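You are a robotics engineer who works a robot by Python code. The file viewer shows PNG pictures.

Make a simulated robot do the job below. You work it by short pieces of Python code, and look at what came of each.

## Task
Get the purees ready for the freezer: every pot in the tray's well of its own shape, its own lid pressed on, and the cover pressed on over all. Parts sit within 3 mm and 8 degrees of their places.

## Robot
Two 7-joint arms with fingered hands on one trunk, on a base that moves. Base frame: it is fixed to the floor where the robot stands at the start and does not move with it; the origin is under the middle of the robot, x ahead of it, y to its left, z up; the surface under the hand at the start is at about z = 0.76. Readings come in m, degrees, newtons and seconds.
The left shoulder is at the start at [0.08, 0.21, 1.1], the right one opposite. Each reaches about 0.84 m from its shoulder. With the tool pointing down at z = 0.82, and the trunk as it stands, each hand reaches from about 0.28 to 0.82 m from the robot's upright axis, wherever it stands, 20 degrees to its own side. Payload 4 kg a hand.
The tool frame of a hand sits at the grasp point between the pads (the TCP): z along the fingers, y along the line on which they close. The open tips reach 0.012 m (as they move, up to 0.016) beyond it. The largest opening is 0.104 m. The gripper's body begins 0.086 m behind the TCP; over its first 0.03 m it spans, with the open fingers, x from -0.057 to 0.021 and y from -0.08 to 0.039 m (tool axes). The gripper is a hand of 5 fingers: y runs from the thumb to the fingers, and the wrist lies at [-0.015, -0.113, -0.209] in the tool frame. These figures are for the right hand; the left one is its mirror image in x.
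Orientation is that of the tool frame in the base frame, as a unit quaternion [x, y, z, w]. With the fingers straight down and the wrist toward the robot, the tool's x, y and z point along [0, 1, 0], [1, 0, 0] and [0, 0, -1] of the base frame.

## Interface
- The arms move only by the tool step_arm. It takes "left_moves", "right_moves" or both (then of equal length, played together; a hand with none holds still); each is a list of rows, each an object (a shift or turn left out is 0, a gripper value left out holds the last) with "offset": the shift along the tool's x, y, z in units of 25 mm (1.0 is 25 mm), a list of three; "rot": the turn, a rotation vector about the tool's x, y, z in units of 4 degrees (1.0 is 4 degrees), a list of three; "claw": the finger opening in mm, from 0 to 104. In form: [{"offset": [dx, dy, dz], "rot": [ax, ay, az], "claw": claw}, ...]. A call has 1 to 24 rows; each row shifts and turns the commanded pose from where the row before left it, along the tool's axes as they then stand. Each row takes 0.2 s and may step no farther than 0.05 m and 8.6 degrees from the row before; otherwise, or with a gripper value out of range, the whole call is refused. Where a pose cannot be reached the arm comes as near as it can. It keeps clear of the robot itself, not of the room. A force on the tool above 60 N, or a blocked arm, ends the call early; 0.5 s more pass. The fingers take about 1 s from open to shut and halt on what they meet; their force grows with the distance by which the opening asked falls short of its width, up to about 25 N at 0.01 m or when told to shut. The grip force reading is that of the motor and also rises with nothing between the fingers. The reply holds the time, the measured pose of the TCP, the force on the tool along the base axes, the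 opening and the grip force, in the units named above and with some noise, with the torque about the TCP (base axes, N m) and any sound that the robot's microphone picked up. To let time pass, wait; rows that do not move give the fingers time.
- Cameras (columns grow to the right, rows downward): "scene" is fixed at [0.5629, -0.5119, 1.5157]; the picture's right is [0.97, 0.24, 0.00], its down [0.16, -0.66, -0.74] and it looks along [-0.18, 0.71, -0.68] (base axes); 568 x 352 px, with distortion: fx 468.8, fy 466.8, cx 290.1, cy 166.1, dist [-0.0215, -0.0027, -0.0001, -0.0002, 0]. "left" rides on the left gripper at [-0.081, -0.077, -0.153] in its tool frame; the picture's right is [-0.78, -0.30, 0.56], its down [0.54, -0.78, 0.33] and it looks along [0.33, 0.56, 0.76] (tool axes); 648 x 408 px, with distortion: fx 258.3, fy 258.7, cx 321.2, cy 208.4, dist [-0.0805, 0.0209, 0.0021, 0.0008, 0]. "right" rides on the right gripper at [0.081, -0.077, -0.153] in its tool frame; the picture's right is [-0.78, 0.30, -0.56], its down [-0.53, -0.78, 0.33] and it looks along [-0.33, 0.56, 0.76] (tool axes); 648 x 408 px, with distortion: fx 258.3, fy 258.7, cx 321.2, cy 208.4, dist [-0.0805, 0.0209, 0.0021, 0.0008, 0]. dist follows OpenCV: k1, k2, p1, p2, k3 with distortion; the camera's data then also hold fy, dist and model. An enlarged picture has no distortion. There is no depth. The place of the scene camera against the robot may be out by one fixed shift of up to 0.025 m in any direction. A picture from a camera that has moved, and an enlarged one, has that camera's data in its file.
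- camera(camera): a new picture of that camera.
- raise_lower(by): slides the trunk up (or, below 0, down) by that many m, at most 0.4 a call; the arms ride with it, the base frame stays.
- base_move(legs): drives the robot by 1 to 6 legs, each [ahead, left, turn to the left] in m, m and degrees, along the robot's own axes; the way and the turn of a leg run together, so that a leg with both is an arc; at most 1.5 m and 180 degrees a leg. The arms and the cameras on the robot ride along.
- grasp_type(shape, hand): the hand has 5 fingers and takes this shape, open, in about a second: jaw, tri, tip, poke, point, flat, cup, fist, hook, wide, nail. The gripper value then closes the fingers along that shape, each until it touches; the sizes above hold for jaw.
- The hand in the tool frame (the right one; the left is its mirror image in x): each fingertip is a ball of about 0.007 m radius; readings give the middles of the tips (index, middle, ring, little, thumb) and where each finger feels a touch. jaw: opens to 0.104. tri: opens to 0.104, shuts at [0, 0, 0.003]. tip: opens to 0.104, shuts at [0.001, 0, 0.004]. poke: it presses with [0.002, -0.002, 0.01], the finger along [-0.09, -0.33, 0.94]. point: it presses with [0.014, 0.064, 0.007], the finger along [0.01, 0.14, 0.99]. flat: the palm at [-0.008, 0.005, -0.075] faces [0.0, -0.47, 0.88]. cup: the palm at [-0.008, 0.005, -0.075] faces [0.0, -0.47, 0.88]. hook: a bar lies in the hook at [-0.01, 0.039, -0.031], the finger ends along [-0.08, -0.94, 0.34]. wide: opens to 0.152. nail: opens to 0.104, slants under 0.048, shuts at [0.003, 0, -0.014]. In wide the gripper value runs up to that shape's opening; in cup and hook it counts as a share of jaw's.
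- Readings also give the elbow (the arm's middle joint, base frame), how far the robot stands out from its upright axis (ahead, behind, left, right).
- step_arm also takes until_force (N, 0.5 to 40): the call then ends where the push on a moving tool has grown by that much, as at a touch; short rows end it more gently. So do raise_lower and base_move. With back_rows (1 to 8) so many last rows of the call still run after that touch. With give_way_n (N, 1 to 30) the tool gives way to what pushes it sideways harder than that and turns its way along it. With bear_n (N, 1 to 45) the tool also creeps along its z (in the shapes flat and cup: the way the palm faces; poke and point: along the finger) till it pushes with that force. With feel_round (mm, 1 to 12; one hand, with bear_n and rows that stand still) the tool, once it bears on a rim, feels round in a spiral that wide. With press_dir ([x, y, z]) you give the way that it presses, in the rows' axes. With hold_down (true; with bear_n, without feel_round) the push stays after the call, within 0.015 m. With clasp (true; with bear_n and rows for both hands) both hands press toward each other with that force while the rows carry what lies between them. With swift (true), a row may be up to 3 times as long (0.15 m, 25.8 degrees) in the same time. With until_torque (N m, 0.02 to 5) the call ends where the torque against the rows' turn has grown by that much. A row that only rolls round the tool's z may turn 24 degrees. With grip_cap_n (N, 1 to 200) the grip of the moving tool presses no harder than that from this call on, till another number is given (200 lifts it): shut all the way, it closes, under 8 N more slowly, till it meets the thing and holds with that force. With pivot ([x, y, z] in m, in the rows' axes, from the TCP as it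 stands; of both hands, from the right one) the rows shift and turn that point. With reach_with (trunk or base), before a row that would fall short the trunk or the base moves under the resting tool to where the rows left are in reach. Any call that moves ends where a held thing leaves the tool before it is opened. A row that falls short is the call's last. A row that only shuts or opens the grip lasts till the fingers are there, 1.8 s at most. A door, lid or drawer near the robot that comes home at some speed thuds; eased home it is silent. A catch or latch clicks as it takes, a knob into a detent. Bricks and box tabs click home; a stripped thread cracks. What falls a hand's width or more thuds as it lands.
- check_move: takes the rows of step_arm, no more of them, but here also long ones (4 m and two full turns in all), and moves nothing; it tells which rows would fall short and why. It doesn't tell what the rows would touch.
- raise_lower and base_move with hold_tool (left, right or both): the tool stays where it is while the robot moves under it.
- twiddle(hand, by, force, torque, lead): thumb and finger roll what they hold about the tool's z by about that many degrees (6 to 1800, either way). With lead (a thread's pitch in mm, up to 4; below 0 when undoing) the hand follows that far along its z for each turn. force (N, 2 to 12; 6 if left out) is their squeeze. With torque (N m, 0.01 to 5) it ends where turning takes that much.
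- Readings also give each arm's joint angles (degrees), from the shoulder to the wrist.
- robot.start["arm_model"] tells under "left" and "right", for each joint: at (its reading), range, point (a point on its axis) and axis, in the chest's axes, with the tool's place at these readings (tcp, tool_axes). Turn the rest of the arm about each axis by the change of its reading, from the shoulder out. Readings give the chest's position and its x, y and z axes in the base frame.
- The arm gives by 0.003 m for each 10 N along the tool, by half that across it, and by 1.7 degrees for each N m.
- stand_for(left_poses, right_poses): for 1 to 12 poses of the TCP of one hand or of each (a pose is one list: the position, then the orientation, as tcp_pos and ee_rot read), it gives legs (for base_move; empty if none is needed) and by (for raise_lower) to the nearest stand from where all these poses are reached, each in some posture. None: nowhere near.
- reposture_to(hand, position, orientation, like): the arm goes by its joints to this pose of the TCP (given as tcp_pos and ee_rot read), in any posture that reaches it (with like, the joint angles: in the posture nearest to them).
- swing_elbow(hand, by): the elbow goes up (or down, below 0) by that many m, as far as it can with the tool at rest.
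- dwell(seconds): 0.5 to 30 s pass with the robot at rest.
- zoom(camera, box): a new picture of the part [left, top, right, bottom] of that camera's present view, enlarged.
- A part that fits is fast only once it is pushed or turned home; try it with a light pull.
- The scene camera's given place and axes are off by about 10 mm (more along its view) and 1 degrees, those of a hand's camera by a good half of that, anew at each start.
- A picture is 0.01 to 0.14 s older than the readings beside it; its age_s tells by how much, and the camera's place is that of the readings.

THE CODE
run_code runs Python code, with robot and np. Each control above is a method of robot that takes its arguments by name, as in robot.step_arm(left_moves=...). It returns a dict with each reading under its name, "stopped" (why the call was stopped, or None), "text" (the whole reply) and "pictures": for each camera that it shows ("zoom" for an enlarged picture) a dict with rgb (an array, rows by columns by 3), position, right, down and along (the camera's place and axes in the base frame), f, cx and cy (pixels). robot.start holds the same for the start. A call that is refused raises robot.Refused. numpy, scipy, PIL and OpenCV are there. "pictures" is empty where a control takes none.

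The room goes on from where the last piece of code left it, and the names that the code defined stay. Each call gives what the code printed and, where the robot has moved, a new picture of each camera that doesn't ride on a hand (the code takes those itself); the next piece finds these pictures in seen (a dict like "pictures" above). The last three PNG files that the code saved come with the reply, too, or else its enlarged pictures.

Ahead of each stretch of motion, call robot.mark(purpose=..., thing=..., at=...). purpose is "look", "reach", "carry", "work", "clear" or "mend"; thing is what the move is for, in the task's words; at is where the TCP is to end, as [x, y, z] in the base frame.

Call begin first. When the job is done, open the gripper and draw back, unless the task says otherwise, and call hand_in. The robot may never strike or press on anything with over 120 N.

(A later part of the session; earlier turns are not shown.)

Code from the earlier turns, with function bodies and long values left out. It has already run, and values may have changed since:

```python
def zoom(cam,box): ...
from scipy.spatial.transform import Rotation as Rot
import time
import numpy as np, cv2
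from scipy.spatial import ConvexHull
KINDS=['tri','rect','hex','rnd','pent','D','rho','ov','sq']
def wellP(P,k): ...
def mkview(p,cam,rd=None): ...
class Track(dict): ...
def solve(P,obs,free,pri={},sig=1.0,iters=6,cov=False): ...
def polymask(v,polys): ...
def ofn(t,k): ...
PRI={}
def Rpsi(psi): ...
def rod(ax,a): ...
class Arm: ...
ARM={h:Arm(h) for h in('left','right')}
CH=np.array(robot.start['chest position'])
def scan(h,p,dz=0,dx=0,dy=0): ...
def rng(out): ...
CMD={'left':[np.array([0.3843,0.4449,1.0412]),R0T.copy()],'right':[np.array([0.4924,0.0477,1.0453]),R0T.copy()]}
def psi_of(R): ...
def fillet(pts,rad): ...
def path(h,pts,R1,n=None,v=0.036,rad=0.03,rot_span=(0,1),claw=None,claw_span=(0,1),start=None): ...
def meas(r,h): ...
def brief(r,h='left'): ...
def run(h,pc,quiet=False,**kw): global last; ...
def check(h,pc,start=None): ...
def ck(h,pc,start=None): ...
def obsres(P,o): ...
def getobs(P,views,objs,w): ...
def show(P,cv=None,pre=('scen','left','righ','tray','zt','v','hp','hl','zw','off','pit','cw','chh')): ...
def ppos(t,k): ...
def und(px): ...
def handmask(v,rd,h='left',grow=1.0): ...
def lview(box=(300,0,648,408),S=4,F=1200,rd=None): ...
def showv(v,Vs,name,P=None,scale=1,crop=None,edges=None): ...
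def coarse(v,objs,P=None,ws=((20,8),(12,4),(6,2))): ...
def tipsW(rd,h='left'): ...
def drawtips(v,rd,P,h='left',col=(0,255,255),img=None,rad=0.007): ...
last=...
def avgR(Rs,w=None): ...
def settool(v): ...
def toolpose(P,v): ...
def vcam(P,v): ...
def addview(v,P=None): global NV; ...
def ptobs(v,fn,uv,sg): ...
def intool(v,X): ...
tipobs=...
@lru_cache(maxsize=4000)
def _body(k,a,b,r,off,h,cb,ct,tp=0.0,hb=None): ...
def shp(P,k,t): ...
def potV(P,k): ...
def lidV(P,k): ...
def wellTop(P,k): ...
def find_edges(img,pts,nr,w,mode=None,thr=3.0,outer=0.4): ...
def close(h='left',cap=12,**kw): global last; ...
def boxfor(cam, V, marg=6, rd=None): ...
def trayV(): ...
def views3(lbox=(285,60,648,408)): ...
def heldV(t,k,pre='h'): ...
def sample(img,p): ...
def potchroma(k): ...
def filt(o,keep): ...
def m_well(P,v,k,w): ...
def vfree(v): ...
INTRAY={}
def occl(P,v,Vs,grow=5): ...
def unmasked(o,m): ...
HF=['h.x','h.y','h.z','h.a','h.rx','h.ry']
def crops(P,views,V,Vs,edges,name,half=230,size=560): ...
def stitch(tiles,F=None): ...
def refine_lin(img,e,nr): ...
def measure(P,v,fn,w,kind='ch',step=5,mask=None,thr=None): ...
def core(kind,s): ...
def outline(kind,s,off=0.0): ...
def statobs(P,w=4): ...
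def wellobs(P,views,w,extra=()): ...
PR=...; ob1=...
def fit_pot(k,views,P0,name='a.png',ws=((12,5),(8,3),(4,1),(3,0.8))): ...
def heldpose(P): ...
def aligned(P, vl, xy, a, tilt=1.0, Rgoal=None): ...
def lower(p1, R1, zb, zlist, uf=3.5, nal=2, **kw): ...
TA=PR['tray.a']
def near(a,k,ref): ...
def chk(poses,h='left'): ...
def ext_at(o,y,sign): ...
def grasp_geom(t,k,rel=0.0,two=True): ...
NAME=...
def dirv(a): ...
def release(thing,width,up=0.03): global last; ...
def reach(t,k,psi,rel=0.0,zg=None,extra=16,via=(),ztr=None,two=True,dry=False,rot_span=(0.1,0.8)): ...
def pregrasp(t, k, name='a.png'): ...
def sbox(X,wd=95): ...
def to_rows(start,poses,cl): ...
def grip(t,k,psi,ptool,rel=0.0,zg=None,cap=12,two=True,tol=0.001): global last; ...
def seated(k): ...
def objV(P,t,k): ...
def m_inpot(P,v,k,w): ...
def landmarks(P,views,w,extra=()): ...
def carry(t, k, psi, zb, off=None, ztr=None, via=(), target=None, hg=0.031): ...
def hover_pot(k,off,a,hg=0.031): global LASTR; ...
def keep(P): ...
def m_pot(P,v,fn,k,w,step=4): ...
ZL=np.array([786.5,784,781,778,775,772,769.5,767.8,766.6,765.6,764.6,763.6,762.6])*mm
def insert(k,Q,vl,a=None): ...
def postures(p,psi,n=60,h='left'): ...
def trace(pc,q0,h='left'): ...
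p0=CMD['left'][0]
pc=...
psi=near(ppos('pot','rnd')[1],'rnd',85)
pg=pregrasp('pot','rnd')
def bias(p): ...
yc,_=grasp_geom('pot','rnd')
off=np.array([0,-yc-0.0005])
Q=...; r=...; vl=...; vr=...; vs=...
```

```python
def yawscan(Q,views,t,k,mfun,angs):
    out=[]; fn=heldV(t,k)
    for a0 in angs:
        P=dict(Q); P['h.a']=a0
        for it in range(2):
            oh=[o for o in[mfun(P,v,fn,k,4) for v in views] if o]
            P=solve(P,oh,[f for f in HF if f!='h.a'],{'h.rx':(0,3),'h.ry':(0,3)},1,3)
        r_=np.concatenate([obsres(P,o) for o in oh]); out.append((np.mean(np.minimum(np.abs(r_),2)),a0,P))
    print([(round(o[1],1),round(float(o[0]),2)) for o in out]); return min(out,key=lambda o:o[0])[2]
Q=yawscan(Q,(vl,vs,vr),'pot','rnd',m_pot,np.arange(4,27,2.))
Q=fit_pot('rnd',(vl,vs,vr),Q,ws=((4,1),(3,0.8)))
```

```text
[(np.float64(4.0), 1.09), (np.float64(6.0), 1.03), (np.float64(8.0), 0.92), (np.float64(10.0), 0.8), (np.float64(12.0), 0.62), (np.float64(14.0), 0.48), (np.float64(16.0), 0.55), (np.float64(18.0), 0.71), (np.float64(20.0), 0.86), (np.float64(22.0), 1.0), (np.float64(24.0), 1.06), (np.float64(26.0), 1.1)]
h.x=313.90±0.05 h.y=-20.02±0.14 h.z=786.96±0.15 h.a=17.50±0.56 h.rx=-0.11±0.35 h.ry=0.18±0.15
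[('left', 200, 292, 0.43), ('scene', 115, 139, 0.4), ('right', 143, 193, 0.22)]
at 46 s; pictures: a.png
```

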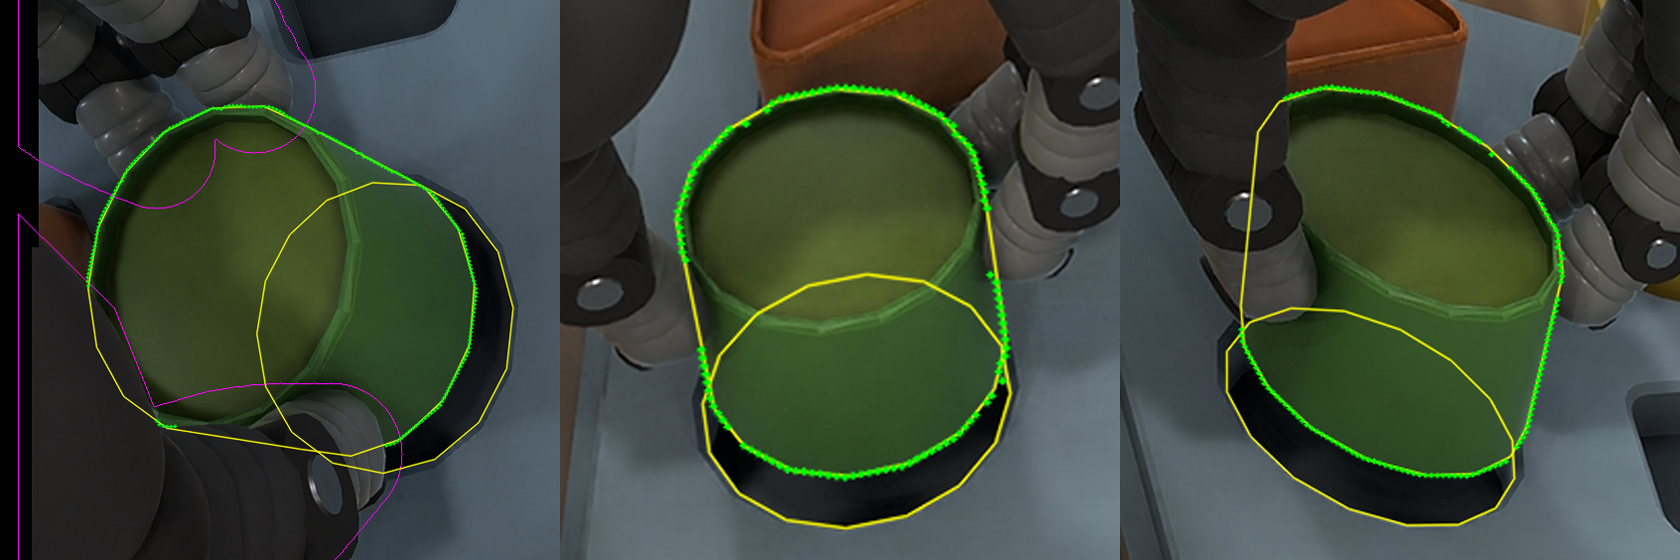

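```python
def supp_res(uv,e,nr):
    if len(uv)<3: return (e*nr).sum(1)-(nr@uv.T).max(1)
    eq=ConvexHull(uv).equations
    return (e@eq[:,:2].T+eq[:,2]).max(1)
# refit the static model on the first views (pots as they stood at the start)
INTRAY_s=dict(INTRAY); INTRAY.clear()
P0=dict(PR); PRI0=dict(PRI)
P0.update({'pot.rect.x':511.6,'pot.rect.y':214.1,'pot.rect.a':-15.5,'pot.tri.x':752.0,'pot.tri.y':270.0,'pot.tri.a':14.5})
for k in('rect','tri'):
    for c in 'xya': PRI0.pop(f'pot.{k}.{c}',None)
P0['tray.x'],P0['tray.y'],P0['tray.a']=382.70,-2.53,14.65
free=[k for k in P0 if not(k[0]=='v' and int(k[1:].split('.')[0])>7) and k!='zf']
t0=time.time()
for it in range(3):
    obs0=statobs(P0,5 if it==0 else 4)
    P0,cv_=solve(P0,obs0+ob1+tipobs,free,PRI0,0.8,4,True); print(time.time()-t0)
show(P0,cv_,('scen','left','tray','zt','hp','hl','zw','off','pit','cw','chh','tp','tl','cb','ct','hb'))
print([(o['name'],round(float(np.median(np.abs(obsres(P0,o)))),2)) for o in obs0 if np.median(np.abs(obsres(P0,o)))>0.4])
for t in('pot','lid'):
    print(t,[(k,round(P0[f'{t}.{k}.x']-PR[f'{t}.{k}.x'],1),round(P0[f'{t}.{k}.y']-PR[f'{t}.{k}.y'],1),round(P0[f'{t}.{k}.a'],1),round(PR[f'{t}.{k}.a'],1)) for k in KINDS])
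INTRAY.update(INTRAY_s)
```

```text
6.144812107086182
12.072223663330078
17.844253063201904
zt=760.22±1.09 hp=37.79±0.24 hl=10.09±0.25 zw=776.81±1.07 offl=3.04±0.04 offw=0.74±0.03 pitch=72.03±0.21 tray.x=383.01±0.61 tray.y=-1.68±0.55 tray.a=14.63±0.07 cbp=1.91±0.23 ctp=0.43±0.17 cbl=0.19±0.17 ctl=0.89±0.22 scene.r0=-0.61±0.02 scene.t0=0.92±0.84 scene.r1=0.80±0.03 scene.t1=-2.08±0.95 scene.r2=-0.98±0.06 scene.t2=3.30±1.27 left.r0=0.09±0.06 left.t0=3.18±0.57 left.r1=0.49±0.06 left.t1=2.62±0.50 left.r2=0.79±0.07 left.t2=0.85±0.89 cw=1.57±0.22 chh=1.63±0.19 tp=-0.04±0.05 tl=0.02±0.04 hbp=1.90±0.19
[(('scene', 'pot', 'sq'), 0.89), (('right', 'pot', 'tri'), 0.46), (('right', 'pot', 'sq'), 0.67), (('left', 'pot', 'sq'), 0.91), (('right', 'pot', 'tri'), 0.4)]
pot [('tri', np.float64(458.0), np.float64(221.9), np.float64(15.3), np.float64(14.7)), ('rect', np.float64(147.2), np.float64(147.7), np.float64(-16.8), np.float64(15.3)), ('hex', np.float64(0.5), np.float64(0.7), np.float64(10.7), np.float64(11.4)), ('rnd', np.float64(0.6), np.float64(1.0), np.float64(-5.5), np.float64(-4.9)), ('pent', np.float64(0.7), np.float64(0.6), np.float64(90.1), np.float64(90.0)), ('D', np.float64(0.7), np.float64(0.7), np.float64(68.2), np.float64(68.3)), ('rho', np.float64(0.7), np.float64(0.8), np.float64(39.9), np.float64(40.1)), ('ov', np.float64(0.4), np.float64(0.7), np.float64(76.3), np.float64(76.3)), ('sq', np.float64(0.6), np.float64(0.6), np.float64(-21.6), np.float64(-21.9))]
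lid [('tri', np.float64(0.6), np.float64(0.9), np.float64(78.1), np.float64(78.2)), ('rect', np.float64(0.5), np.float64(0.9), np.float64(33.2), np.float64(33.2)), ('hex', np.float64(0.7), np.float64(0.5), np.float64(87.9), np.float64(88.9)), ('rnd', np.float64(0.3), np.float64(0.7), np.float64(0.5), np.float64(0.5)), ('pent', np.float64(0.6), np.float64(0.7), np.float64(-94.0), np.float64(-93.8)), ('D', np.float64(0.6), np.float64(0.6), np.float64(7.8), np.float64(7.5)), ('rho', np.float64(0.4), np.float64(1.0), np.float64(68.2), np.float64(68.2)), ('ov', np.float64(0.5), np.float64(0.9), np.float64(12.4), np.float64(12.4)), ('sq', np.float64(0.3), np.float64(0.7), np.float64(18.8), np.float64(19.1))]
at 46 s; pictures: none, as the robot has not moved
```

```python
PR=P0; PR['zf']=764.7; PRI['zf']=(764.7,0.7); ZL=ZL-0.0006
for k in('rect','tri'): seated(k)
OBSBANK=obs0+ob1+tipobs
Q,vl,vs,vr=hover_pot('rnd',off,TA)
```

```text
tray shift [np.float64(0.04), np.float64(-0.06), np.float64(-0.02)] landmark res [('left', 7, np.float64(0.13)), ('scene', 9, np.float64(0.12)), ('right', 9, np.float64(0.1))]
tool-CMD [ 1.6  0.  -0.4] [-0.23  0.03  0.05]
h.x=314.25±0.06 h.y=-19.38±0.10 h.z=786.63±0.11 h.a=14.26±0.49 h.rx=-0.53±0.39 h.ry=0.30±0.17
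[('left', 196, 293, 0.2), ('scene', 112, 140, 0.37), ('right', 142, 193, 0.51)]
well [313.35 -19.9 ] 14.61 held-well [0.9  0.52] -0.34
at 46 s; pictures: a.png
```

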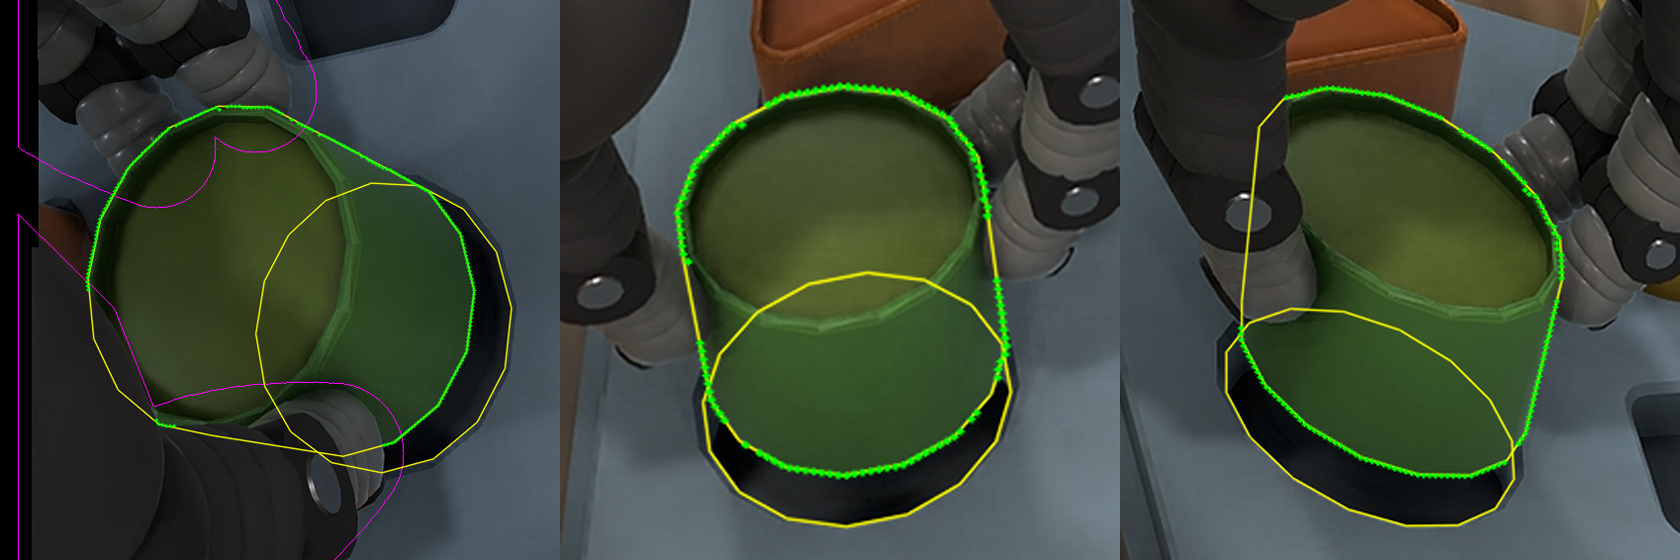

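```python
def lower(p1,R1,zb,zlist,uf=3.5,nal=2,**kw):
    global ZB
    p0,R0=CMD['left']; rv=Rot.from_matrix(R1@R0.T).as_rotvec(); poses=[]
    zlist=[z for z in zlist if z<zb-0.001]
    for i,z in enumerate(zlist):
        u=min(1,(i+1)/nal); p=p0*(1-u)+p1*u+[0,0,z-zb]; poses.append((p,Rot.from_rotvec(rv*u).as_matrix()@R0))
    z0=meas(last,'left')[0][2]
    r=run('left',(poses,[None]*len(poses)),until_force=uf,**kw)
    zm=meas(r,'left')[0][2]; z1=0.5*(zm+p0[2]+zm-z0)
    if r['stopped']: CMD['left'][0]=np.r_[p1[:2],z1]
    ZB=z1-p1[2]+zb
    print('base of held thing at z =',round(ZB*1000,1)); return r
def brief(r,h='left'):
    p,R=meas(r,h); c=CMD[h]
    extra=[l for l in r['text'].split('\n') if not l.startswith(('t:','left_tcp','left_ee','left_force','left_torque','left_gripper_','left_shape','left_fingertips','left_joint','left_elbow','right_tcp','right_ee','right_force','right_torque','right_gripper_','right_shape','right_fingertips','right_joint','right_elbow','trunk','robot x','stands','chest','stopped in','left joints','right joints','right_mean'))]
    print(f"t={r['t']} {h} p={(p*1000).round(1)} psi={psi_of(R):.2f} dp={((p-c[0])*1000).round(1)} dR={np.degrees(Rot.from_matrix(R@c[1].T).as_rotvec()).round(2)} F={r[h+'_force']} T={r[h+'_torque']} w={r[h+'_gripper_width']} gf={r[h+'_gripper_force']} stopped={(r['stopped'] or '')[:90]}",extra)
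r=insert('rnd',Q,vl)
if ZB<0.7665:
    release('round pot',52); seated('rnd')
    psi=ppos('pot','rho')[1]
    r=reach('pot','rho',psi)
    if r is not None: pg=pregrasp('pot','rho')
```

```text
t=48.2 left p=[313.6 -22.1 808.7] psi=37.18 dp=[0. 0. 0.] dR=[-0.07  0.19 -0.31] F=[1.1, -0.8, -0.4] T=[0.01, 0.0, 0.0] w=0.0388 gf=12.1 stopped=stopped in row 6 (left hand): the force on the tool changed by as much as was asked; the c ['left_touch: [[-0.0079, 0.0216, 0.0033], [0.0085, 0.0234, 0.0042], -, -, [0.0009, -0.0224, 0.0028]]']
base of held thing at z = 776.2
at 48 s; pictures: scene, b.png
```

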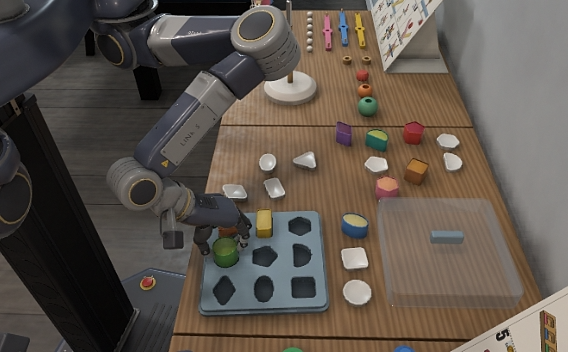

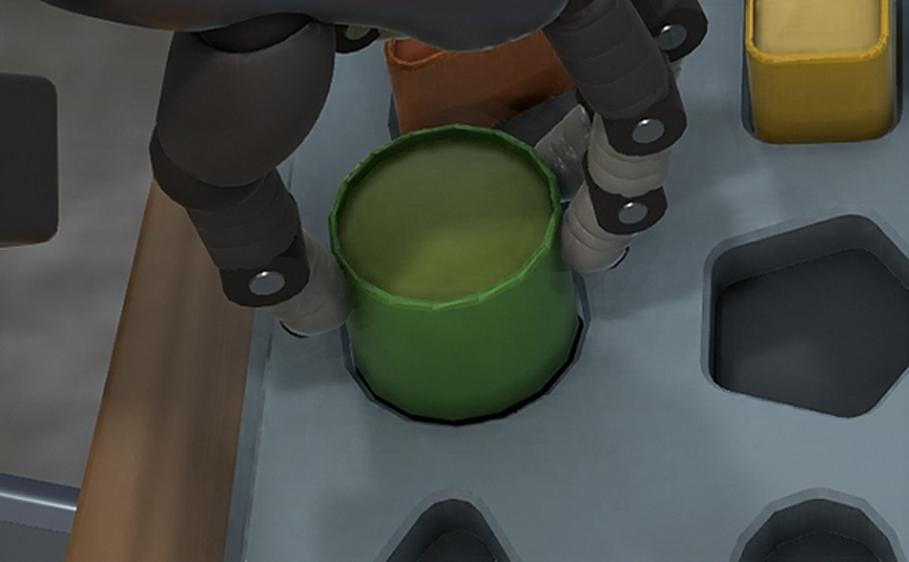

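```python
print(last['text'])
Q,vl,vs,vr=hover_pot('rnd',off,TA,hg=0.032)
```

```text
t: 48.2
left_tcp_pos: [0.3136, -0.0221, 0.8087]
left_ee_rot: [0.445, 0.896, 0.003, -0.001]
left_force: [1.1, -0.8, -0.4]
left_torque: [0.01, 0.0, 0.0]
left_gripper_width: 0.0388
left_gripper_force: 12.1
left_shape: tri
left_fingertips: [[-0.0094, 0.027, 0.004], [0.0094, 0.0281, 0.0035], [0.025, -0.0043, -0.0651], [0.0371, -0.0055, -0.0702], [-0.0002, -0.0274, 0.0029]]
left_touch: [[-0.0079, 0.0216, 0.0033], [0.0085, 0.0234, 0.0042], -, -, [0.0009, -0.0224, 0.0028]]
left_joint angles: [-17.2, 98.3, -115.6, 106.6, 78.2, -98.5, 161.0]
left_elbow: [0.3704, 0.1397, 1.1499]
right_tcp_pos: [0.4005, -0.3612, 0.9702]
right_ee_rot: [0.261, 0.965, -0.001, 0.001]
right_force: [0.5, 0.4, -0.1]
right_torque: [0.0, 0.01, 0.01]
right_gripper_width: 0.1039
right_gripper_force: 0.1
right_shape: jaw
right_fingertips: [[0.0054, 0.0578, 0.0028], [-0.0116, 0.0595, 0.0039], [-0.0279, 0.0591, 0.0001], [-0.0428, 0.0575, -0.0189], [0.0, -0.0588, 0.0019]]
right_joint angles: [84.8, 80.5, -63.4, 93.6, 110.7, -93.0, -47.4]
right_elbow: [0.0913, -0.5045, 1.0422]
left joints allow a turn about the tool's z of: [90.0, -20.0]
trunk travel left (down, up): [-0.476, 0.364]
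robot x, y, heading: [0.0037, 0.0028, 0.1]
stands out: [0.476, 0.27, 0.289, 0.563]
chest position: [0.0033, -0.0025, 1.1015]
chest axes: [[1.0, 0.0, -0.0021], [0.0, 1.0, 0.0017], [0.0021, -0.0017, 1.0]]
stopped in row 6 (left hand): the force on the tool changed by as much as was asked; the commanded pose now lies on the row's line, as far along as the tool got
tray shift [np.float64(0.0), np.float64(0.0), np.float64(-0.0)] landmark res [('left', 6, np.float64(0.12)), ('scene', 8, np.float64(0.12)), ('right', 8, np.float64(0.1))]
tool-CMD [-0.6  0.5 -0.9] [-0.13 -0.04 -0.3 ]
h.x=312.86±0.07 h.y=-19.75±0.12 h.z=775.32±0.12 h.a=13.47±0.54 h.rx=-1.01±0.45 h.ry=-0.49±0.17
[('left', 181, 294, 0.24), ('scene', 90, 139, 0.5), ('right', 111, 189, 0.24)]
well [313.35 -19.89] 14.61 held-well [-0.49  0.14] -1.13
at 48 s; pictures: a.png
```

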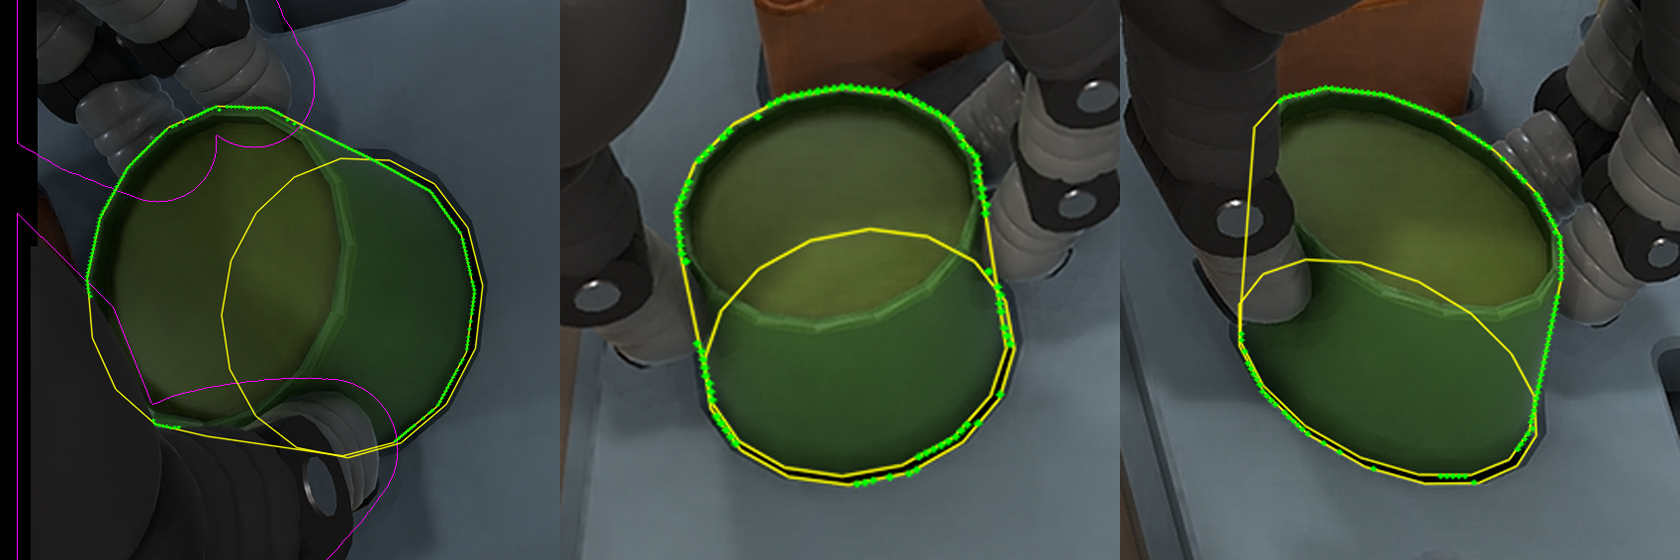

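```python
def insert(k,Q,vl,a=None,uf=4.0):
    w=wellP(Q,k); p1,R1,zb=aligned(Q,vl,w[:2],w[2] if a is None else a,0.7)
    r=lower(p1,R1,zb,ZL,uf=uf); keep(Q)
    vs=mkview(zoom('scene',sbox(np.r_[w[:2],0.79])),'scene'); showv(vs,[],'b.png',scale=1.4); return r
robot.mark(purpose='carry',thing='round pot',at=[0.313,-0.02,0.797])
r=insert('rnd',Q,vl)
if ZB<0.7662:
    release('round pot',52); seated('rnd')
    psi=ppos('pot','rho')[1]
    r=reach('pot','rho',psi)
    if r is not None: pg=pregrasp('pot','rho')
```

```text
t=50.3 left p=[314.7 -22.8 798.2] psi=38.66 dp=[0. 0. 0.] dR=[0.15 0.14 0.04] F=[0.0, -0.3, 1.4] T=[0.0, 0.01, -0.05] w=0.0384 gf=12.1 stopped=stopped in row 8 (left hand): the force on the tool changed by as much as was asked; the c ['left_touch: [[-0.0082, 0.0232, 0.0042], [0.0085, 0.0228, 0.0046], -, -, [-0.0003, -0.0215, 0.0023]]']
base of held thing at z = 765.1
t=51.8 left p=[314.9 -22.7 797.9] psi=38.66 dp=[ 1.5 -0.8 -0. ] dR=[ 0.2  -0.01  0.04] F=[0.9, -0.5, 0.7] T=[-0.01, 0.01, -0.02] w=0.0517 gf=0.0 stopped= ['left_mean force: [0.06, 0.01, 0.13]']
18 every row is in reach
t=56.6 left p=[480.1 394.2 793.5] psi=39.95 dp=[ 1.1 -1.5  2.3] dR=[0.2  0.16 0.  ] F=[0.3, 0.7, -0.5] T=[-0.02, 0.0, -0.03] w=0.0519 gf=0.0 stopped= []
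elbow [0.1555, 0.5027, 1.108] [71.7, 90.6, -111.8, 103.7, 45.0, -62.9, 89.8]
in tool frame [ 1.2  2.1 32.7] tool-CMD [ 0.1 -1.5  1.7] n 277 0.35
at 57 s; pictures: scene, b.png, a.png
```

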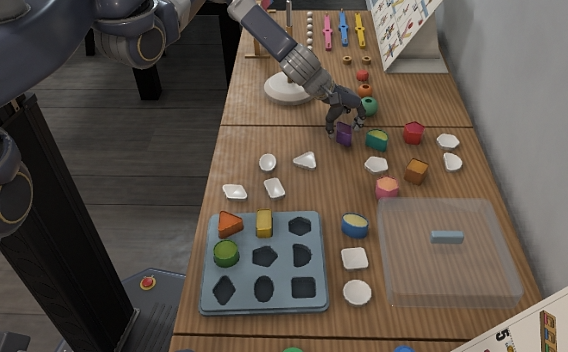

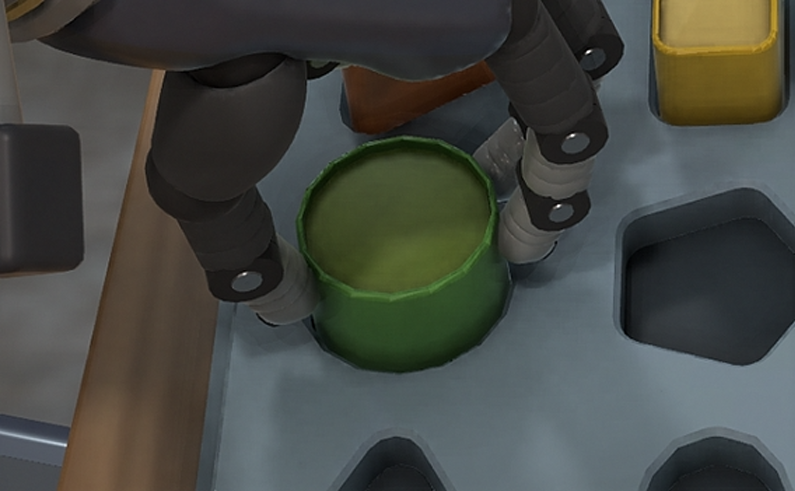

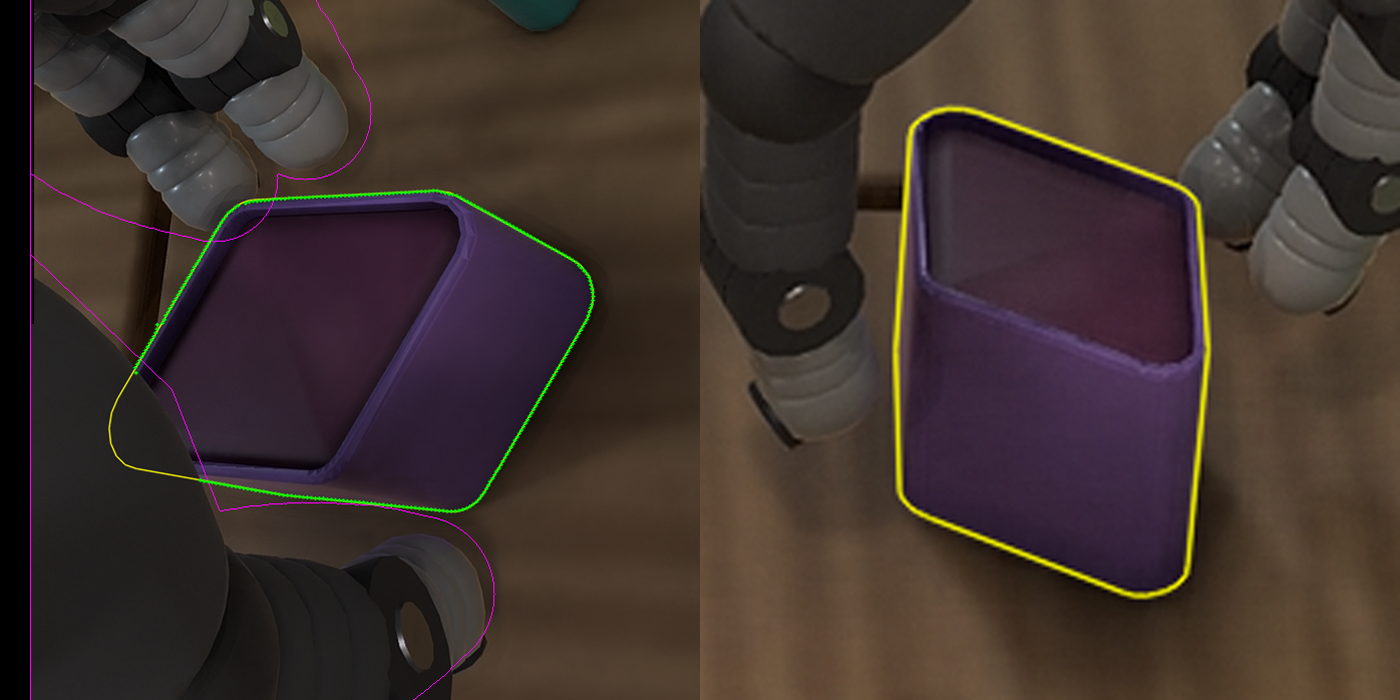

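```python
def touches(r): 
    t=r.get('left_touch') or [None]*5; return [x is not None for x in t]
def pot_go(k,psi,pg,psi2=None,via=()):
    global Q,vl,vs,vr,off
    r=grip('pot',k,psi,pg); yc,wd=grasp_geom('pot',k); off=np.array([0,-yc-0.0005]); t=touches(r)
    if not(t[4] and (t[0] or t[1]) and r['left_gripper_width']>wd-0.009): print('grip doubtful'); return False
    r=carry('pot',k,TA if psi2 is None else psi2,0.788,off,via=via)
    if r is None: return False
    Q,vl,vs,vr=hover_pot(k,off,TA); return True
pot_go('rho',psi,pg)
```

```text
t=58.1 left p=[479.3 395.6 791.8] psi=39.95 dp=[ 0.3 -0.1  0.6] dR=[0.2  0.16 0.  ] F=[-0.6, 0.1, -0.9] T=[0.01, -0.02, 0.01] w=0.0324 gf=8.4 stopped= ['left_touch: [[-0.0058, 0.0178, 0.0038], [0.0056, 0.0181, 0.0041], -, -, [0.0002, -0.0204, 0.0029]]']
[[-0.0088, 0.0217, 0.0036], [0.0081, 0.0235, 0.0033], [0.0251, -0.0062, -0.0574], [0.036, -0.008, -0.0634], [0.0004, -0.0246, 0.003]]
21 every row is in reach
t=63.2 left p=[330.8 -87.8 816.6] psi=14.70 dp=[ 0.5  2.1 -2.4] dR=[-0.02  0.16  0.05] F=[-0.3, 0.0, -0.9] T=[0.0, 0.05, 0.03] w=0.0315 gf=11.8 stopped= ['left_touch: [[-0.0055, 0.0178, 0.0044], [0.0074, 0.0188, 0.0036], -, -, [0.0018, -0.0201, 0.0033]]']
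elbow [0.3721, 0.1406, 1.1217] [-17.4, 92.6, -108.2, 101.9, 62.8, -98.2, 136.2]
tray shift [np.float64(0.0), np.float64(0.02), np.float64(-0.01)] landmark res [('left', 4, np.float64(0.09)), ('scene', 8, np.float64(0.12)), ('right', 7, np.float64(0.11))]
tool-CMD [ 0.   1.8 -1.7] [-0.05  0.11  0.  ]
h.x=331.03±0.05 h.y=-87.76±0.10 h.z=786.21±0.10 h.a=12.74±0.10 h.rx=-1.69±0.27 h.ry=-0.31±0.13
[('left', 219, 302, 0.25), ('scene', 114, 149, 0.55), ('right', 158, 188, 0.51)]
well [331.48 -89.55] 14.6 held-well [-0.45  1.79] -1.86
at 63 s; pictures: scene, a.png
```

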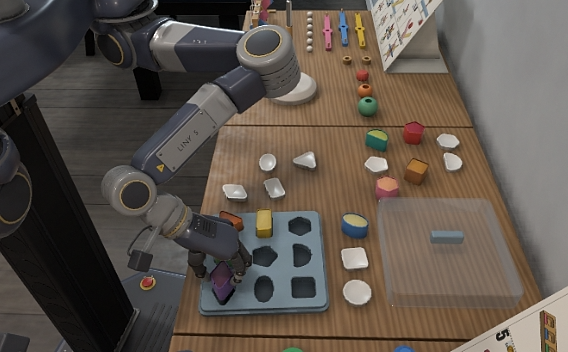

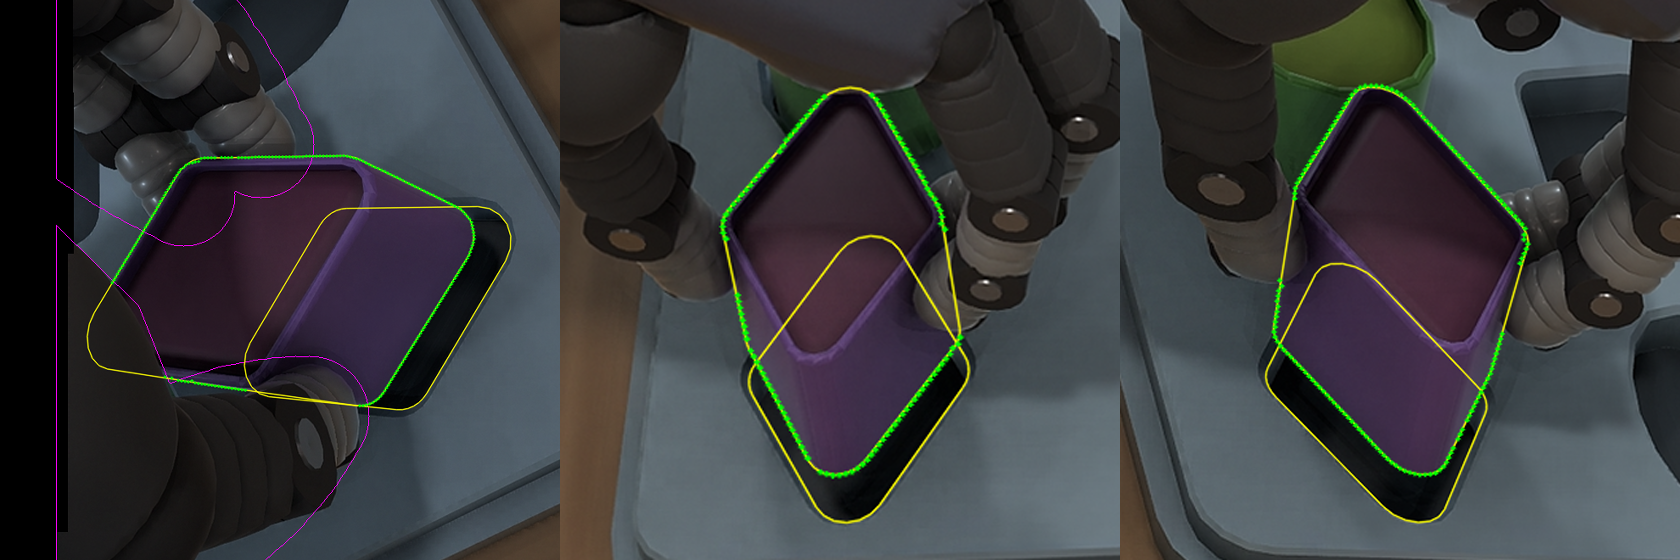

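```python
def bias(p): return np.array([0.005*(p[0]-0.38),0.003*(p[0]-0.38)-0.001*p[1],-0.004*(p[0]-0.38)+0.002*p[1]])
def pot_in(k,nxt=None,psi_n=None,via=()):
    global pg,psi
    r=insert(k,Q,vl)
    if ZB>0.7665: print('not on the floor'); return False
    if nxt is None: return True
    release(NAME[k]+' pot',round(grasp_geom('pot',k)[1]*1000+7)); seated(k)
    psi=near(ppos('pot',nxt)[1],nxt,psi_n if psi_n is not None else 15)
    r=reach('pot',nxt,psi,via=via)
    if r is not None: pg=pregrasp('pot',nxt)
    return r is not None
pot_in('rho','pent')
```

```text
t=66.0 left p=[332.5 -91.9 796.2] psi=16.42 dp=[0. 0. 0.] dR=[ 0.09  0.08 -0.08] F=[0.2, -0.1, -0.6] T=[-0.01, 0.02, -0.01] w=0.0309 gf=12.0 stopped=stopped in row 11 (left hand): the force on the tool changed by as much as was asked; the  ['left_touch: [[-0.0062, 0.0179, 0.004], [0.0064, 0.0177, 0.0046], -, -, [0.0012, -0.02, 0.0034]]']
base of held thing at z = 765.5
t=67.5 left p=[332.4 -90.1 795.2] psi=16.42 dp=[ 1.5  0.4 -1.3] dR=[ 0.09  0.08 -0.08] F=[-0.5, 1.1, 0.2] T=[0.0, 0.0, -0.03] w=0.0435 gf=0.0 stopped= ['left_mean force: [0.04, 0.17, 0.23]']
23 every row is in reach
t=73.2 left p=[648.3 434.8 790. ] psi=17.82 dp=[-1.8 -0.2 -1.2] dR=[-0.16 -0.03 -0.24] F=[-0.1, 1.1, -0.2] T=[-0.01, 0.01, 0.0] w=0.0584 gf=0.0 stopped= []
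elbow [0.2465, 0.4575, 1.0807] [52.4, 84.9, -105.1, 57.2, 73.6, -41.4, 34.0]
in tool frame [ 0.1  1.8 29.8] tool-CMD [-2.1 -0.6 -1.2] n 288 0.22
at 73 s; pictures: scene, b.png, a.png
```

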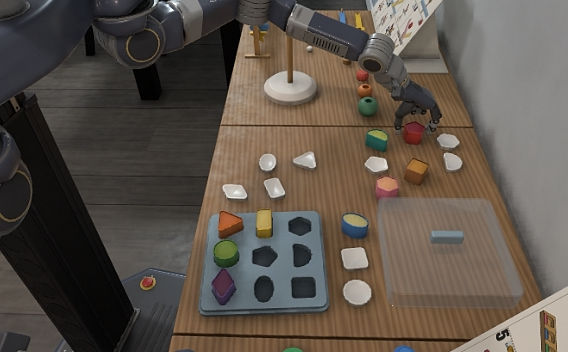

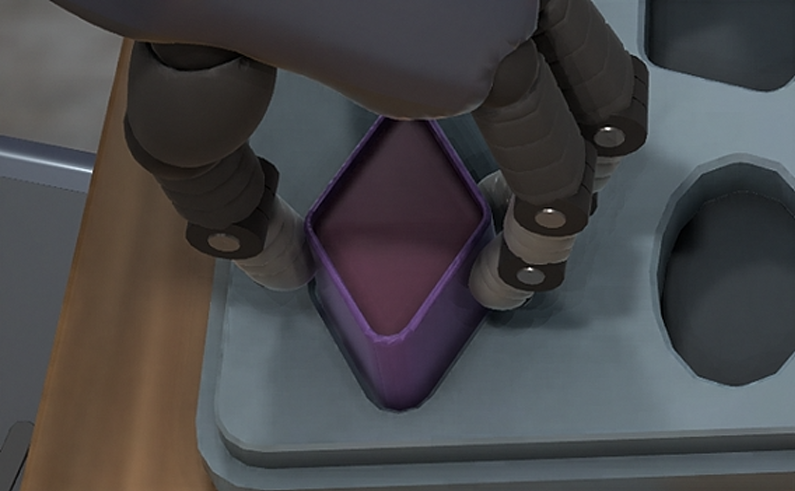

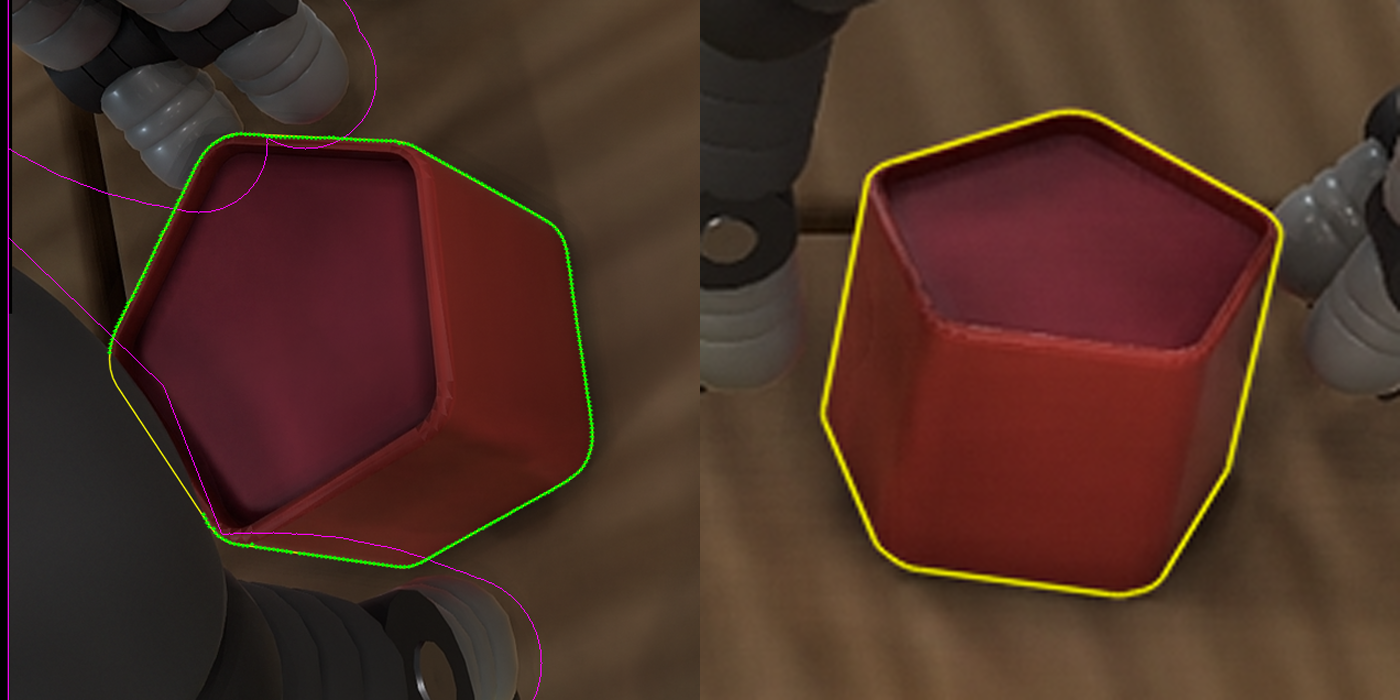

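```python
pot_go('pent',psi,pg)
```

```text
t=74.7 left p=[650.8 435.  790. ] psi=17.82 dp=[ 0.7 -0.  -1.2] dR=[-0.25  0.04 -0.24] F=[-0.3, 0.4, 0.4] T=[-0.01, -0.02, -0.01] w=0.0402 gf=12.2 stopped= ['left_touch: [[-0.0053, 0.0231, 0.0041], [0.0048, 0.0227, 0.0027], -, -, [0.0002, -0.0212, 0.0026]]']
[[-0.0087, 0.027, 0.0034], [0.0086, 0.0267, 0.004], [0.025, -0.0073, -0.0564], [0.0365, -0.0073, -0.0642], [0.0, -0.0273, 0.0032]]
21 every row is in reach
t=79.9 left p=[ 3.848e+02 -5.000e-01  8.179e+02] psi=14.54 dp=[ 1.3  1.1 -1.1] dR=[ 0.16  0.02 -0.11] F=[-0.3, 0.4, -0.9] T=[0.0, 0.02, -0.02] w=0.0379 gf=11.7 stopped= ['left_touch: [[-0.0061, 0.0231, 0.0041], [0.0069, 0.0215, 0.0044], -, -, [-0.001, -0.0217, 0.0032]]']
elbow [0.3775, 0.2554, 1.1079] [5.0, 90.5, -106.9, 112.2, 53.3, -95.4, 125.4]
tray shift [np.float64(-0.05), np.float64(-0.0), np.float64(0.0)] landmark res [('left', 8, np.float64(0.3)), ('scene', 9, np.float64(0.22)), ('right', 9, np.float64(0.22))]
tool-CMD [ 0.8  0.7 -1. ] [ 0.14 -0.17 -0.18]
h.x=384.39±0.07 h.y=-0.99±0.09 h.z=787.70±0.09 h.a=15.30±0.21 h.rx=-0.16±0.28 h.ry=0.73±0.19
[('left', 203, 309, 0.15), ('scene', 129, 144, 0.33), ('right', 136, 171, 0.32)]
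well [382.98  -1.72] 14.6 held-well [1.41 0.73] 0.71
at 80 s; pictures: scene, a.png
```

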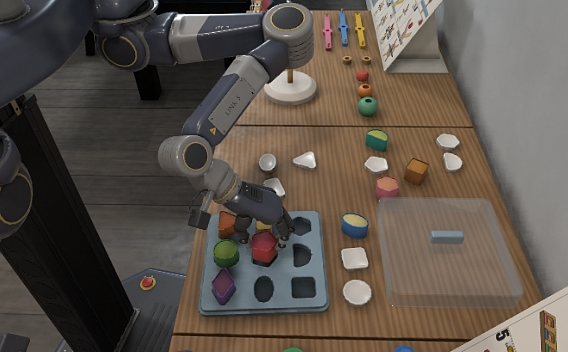

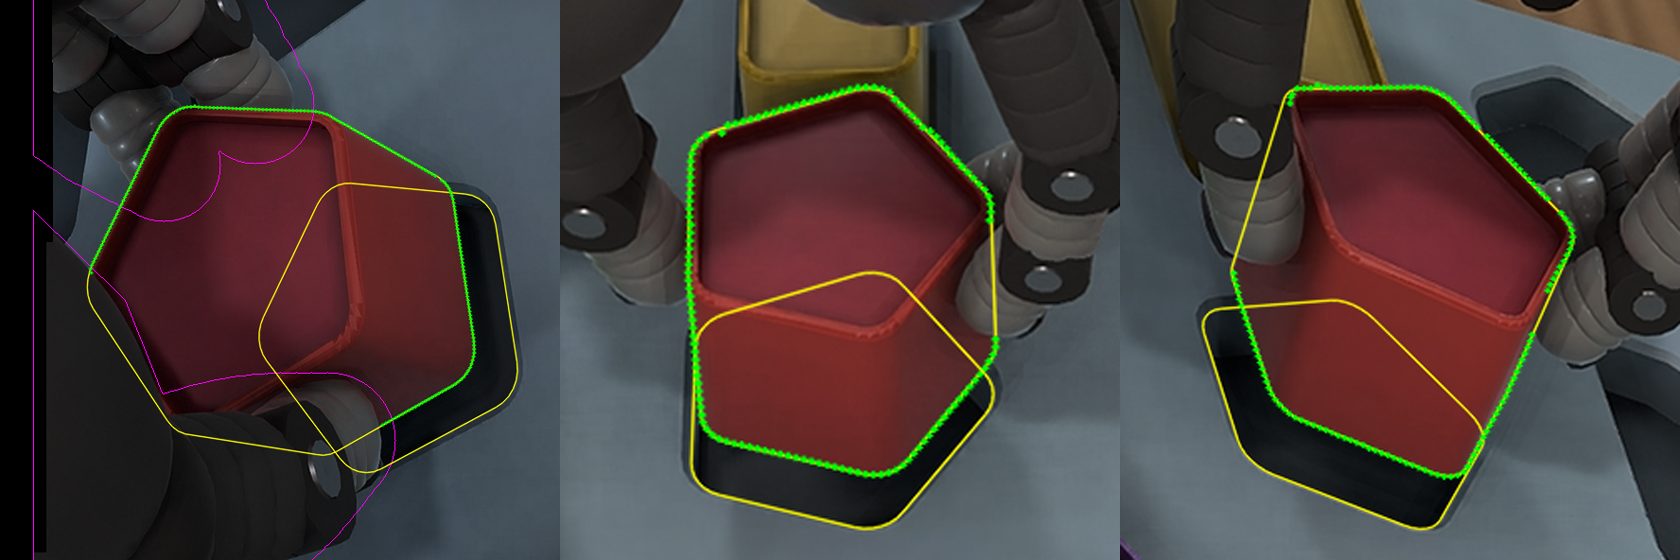

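```python
pot_in('pent','ov',70)
```

```text
t=83.3 left p=[383.2  -2.2 795.6] psi=14.06 dp=[0. 0. 0.] dR=[0.17 0.3  0.12] F=[-2.6, -1.1, 1.1] T=[0.0, 0.04, 0.05] w=0.037 gf=11.7 stopped=stopped in row 13 (left hand): the force on the tool changed by as much as was asked; the  ['left_touch: [[-0.0052, 0.023, 0.0043], [0.0052, 0.0221, 0.004], -, -, [-0.0005, -0.0218, 0.0027]]']
base of held thing at z = 765.4
t=84.6 left p=[383.7  -1.8 795.4] psi=13.97 dp=[ 1.1 -0.1 -0.2] dR=[0.19 0.14 0.03] F=[0.4, -0.9, 0.4] T=[0.02, 0.02, 0.01] w=0.0499 gf=0.0 stopped= ['left_mean force: [-0.44, -0.25, 0.74]']
15 every row is in reach
t=88.0 left p=[543.7 108.2 791.9] psi=76.33 dp=[0.1 0.  0.7] dR=[-0.11  0.01  0.02] F=[1.0, 0.6, 0.3] T=[0.01, 0.02, -0.01] w=0.0499 gf=0.1 stopped= []
elbow [0.3772, 0.2584, 1.0971] [6.0, 88.5, -109.1, 67.0, 71.5, -99.4, 138.6]
in tool frame [ 0.6 -0.4 31.5] tool-CMD [0.7 0.2 0.5] n 222 0.37
at 88 s; pictures: scene, b.png, a.png
```

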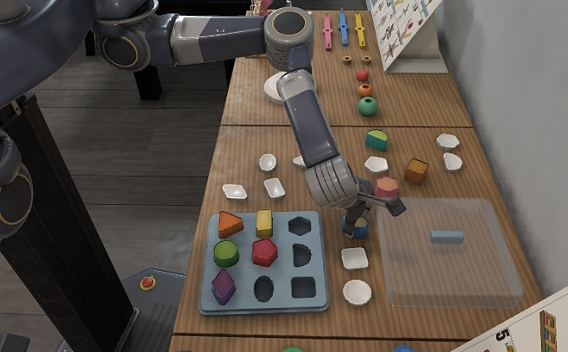

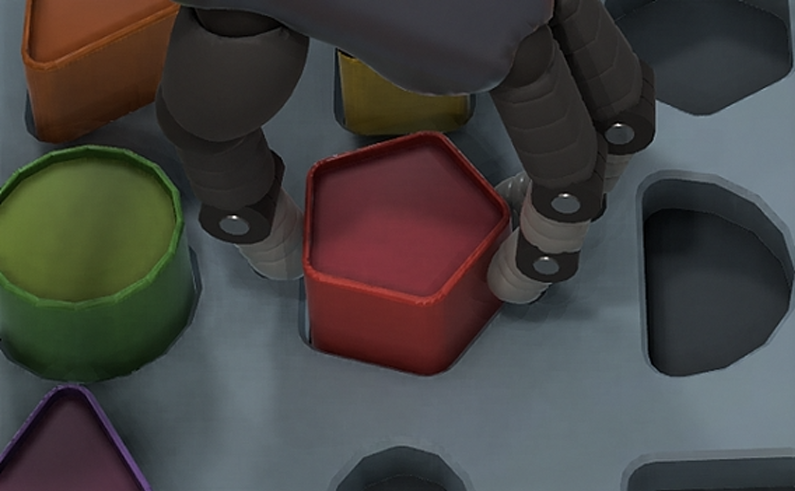

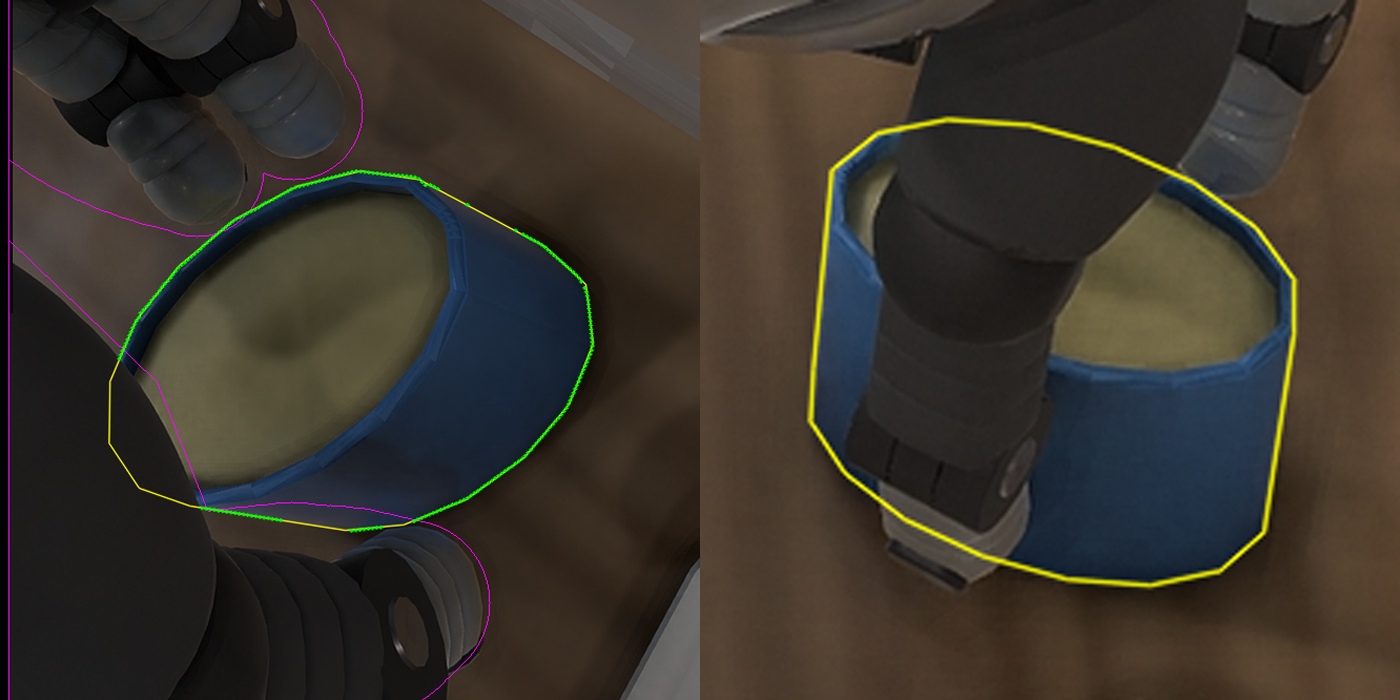

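```python
pot_go('ov',psi,pg)
```

```text
t=89.7 left p=[543.6 108.  792.2] psi=76.22 dp=[-0.7 -0.4  0.5] dR=[-0.21  0.14 -0.1 ] F=[-0.3, -0.3, 0.3] T=[-0.01, 0.01, -0.05] w=0.0276 gf=12.4 stopped= ['left_mean force: [0.14, -0.11, 0.17]', 'left_touch: [[-0.0088, 0.0149, 0.0043], [0.0083, 0.0172, 0.0041], -, -, [-0.0005, -0.0169, 0.0026]]']
[[-0.0081, 0.0208, 0.0036], [0.0085, 0.0219, 0.0046], [0.0246, -0.0064, -0.0594], [0.0359, -0.0086, -0.0647], [0.0001, -0.0222, 0.003]]
14 every row is in reach
t=92.9 left p=[402.3 -70.8 818.7] psi=14.38 dp=[ 1.2  0.6 -0.3] dR=[-0.02  0.16 -0.27] F=[0.3, 0.8, -0.6] T=[0.01, -0.02, -0.02] w=0.0277 gf=11.7 stopped= ['left_touch: [[-0.0089, 0.0164, 0.0042], [0.0082, 0.0173, 0.0033], -, -, [-0.0002, -0.017, 0.0028]]']
elbow [0.3775, 0.1871, 1.1263] [-8.3, 94.7, -108.5, 97.6, 60.6, -90.9, 124.3]
tray shift [np.float64(0.03), np.float64(-0.03), np.float64(-0.0)] landmark res [('left', 5, np.float64(0.18)), ('scene', 8, np.float64(0.16)), ('right', 8, np.float64(0.2))]
tool-CMD [ 0.7 -0.1 -0.2] [-0.07  0.06 -0.34]
h.x=402.09±0.08 h.y=-70.53±0.12 h.z=787.13±0.12 h.a=12.29±0.24 h.rx=0.48±0.37 h.ry=0.44±0.18
[('left', 161, 290, 0.29), ('scene', 123, 143, 0.61), ('right', 114, 159, 0.48)]
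well [401.15 -71.42] 14.59 held-well [0.93 0.9 ] -2.3
at 93 s; pictures: scene, a.png
```

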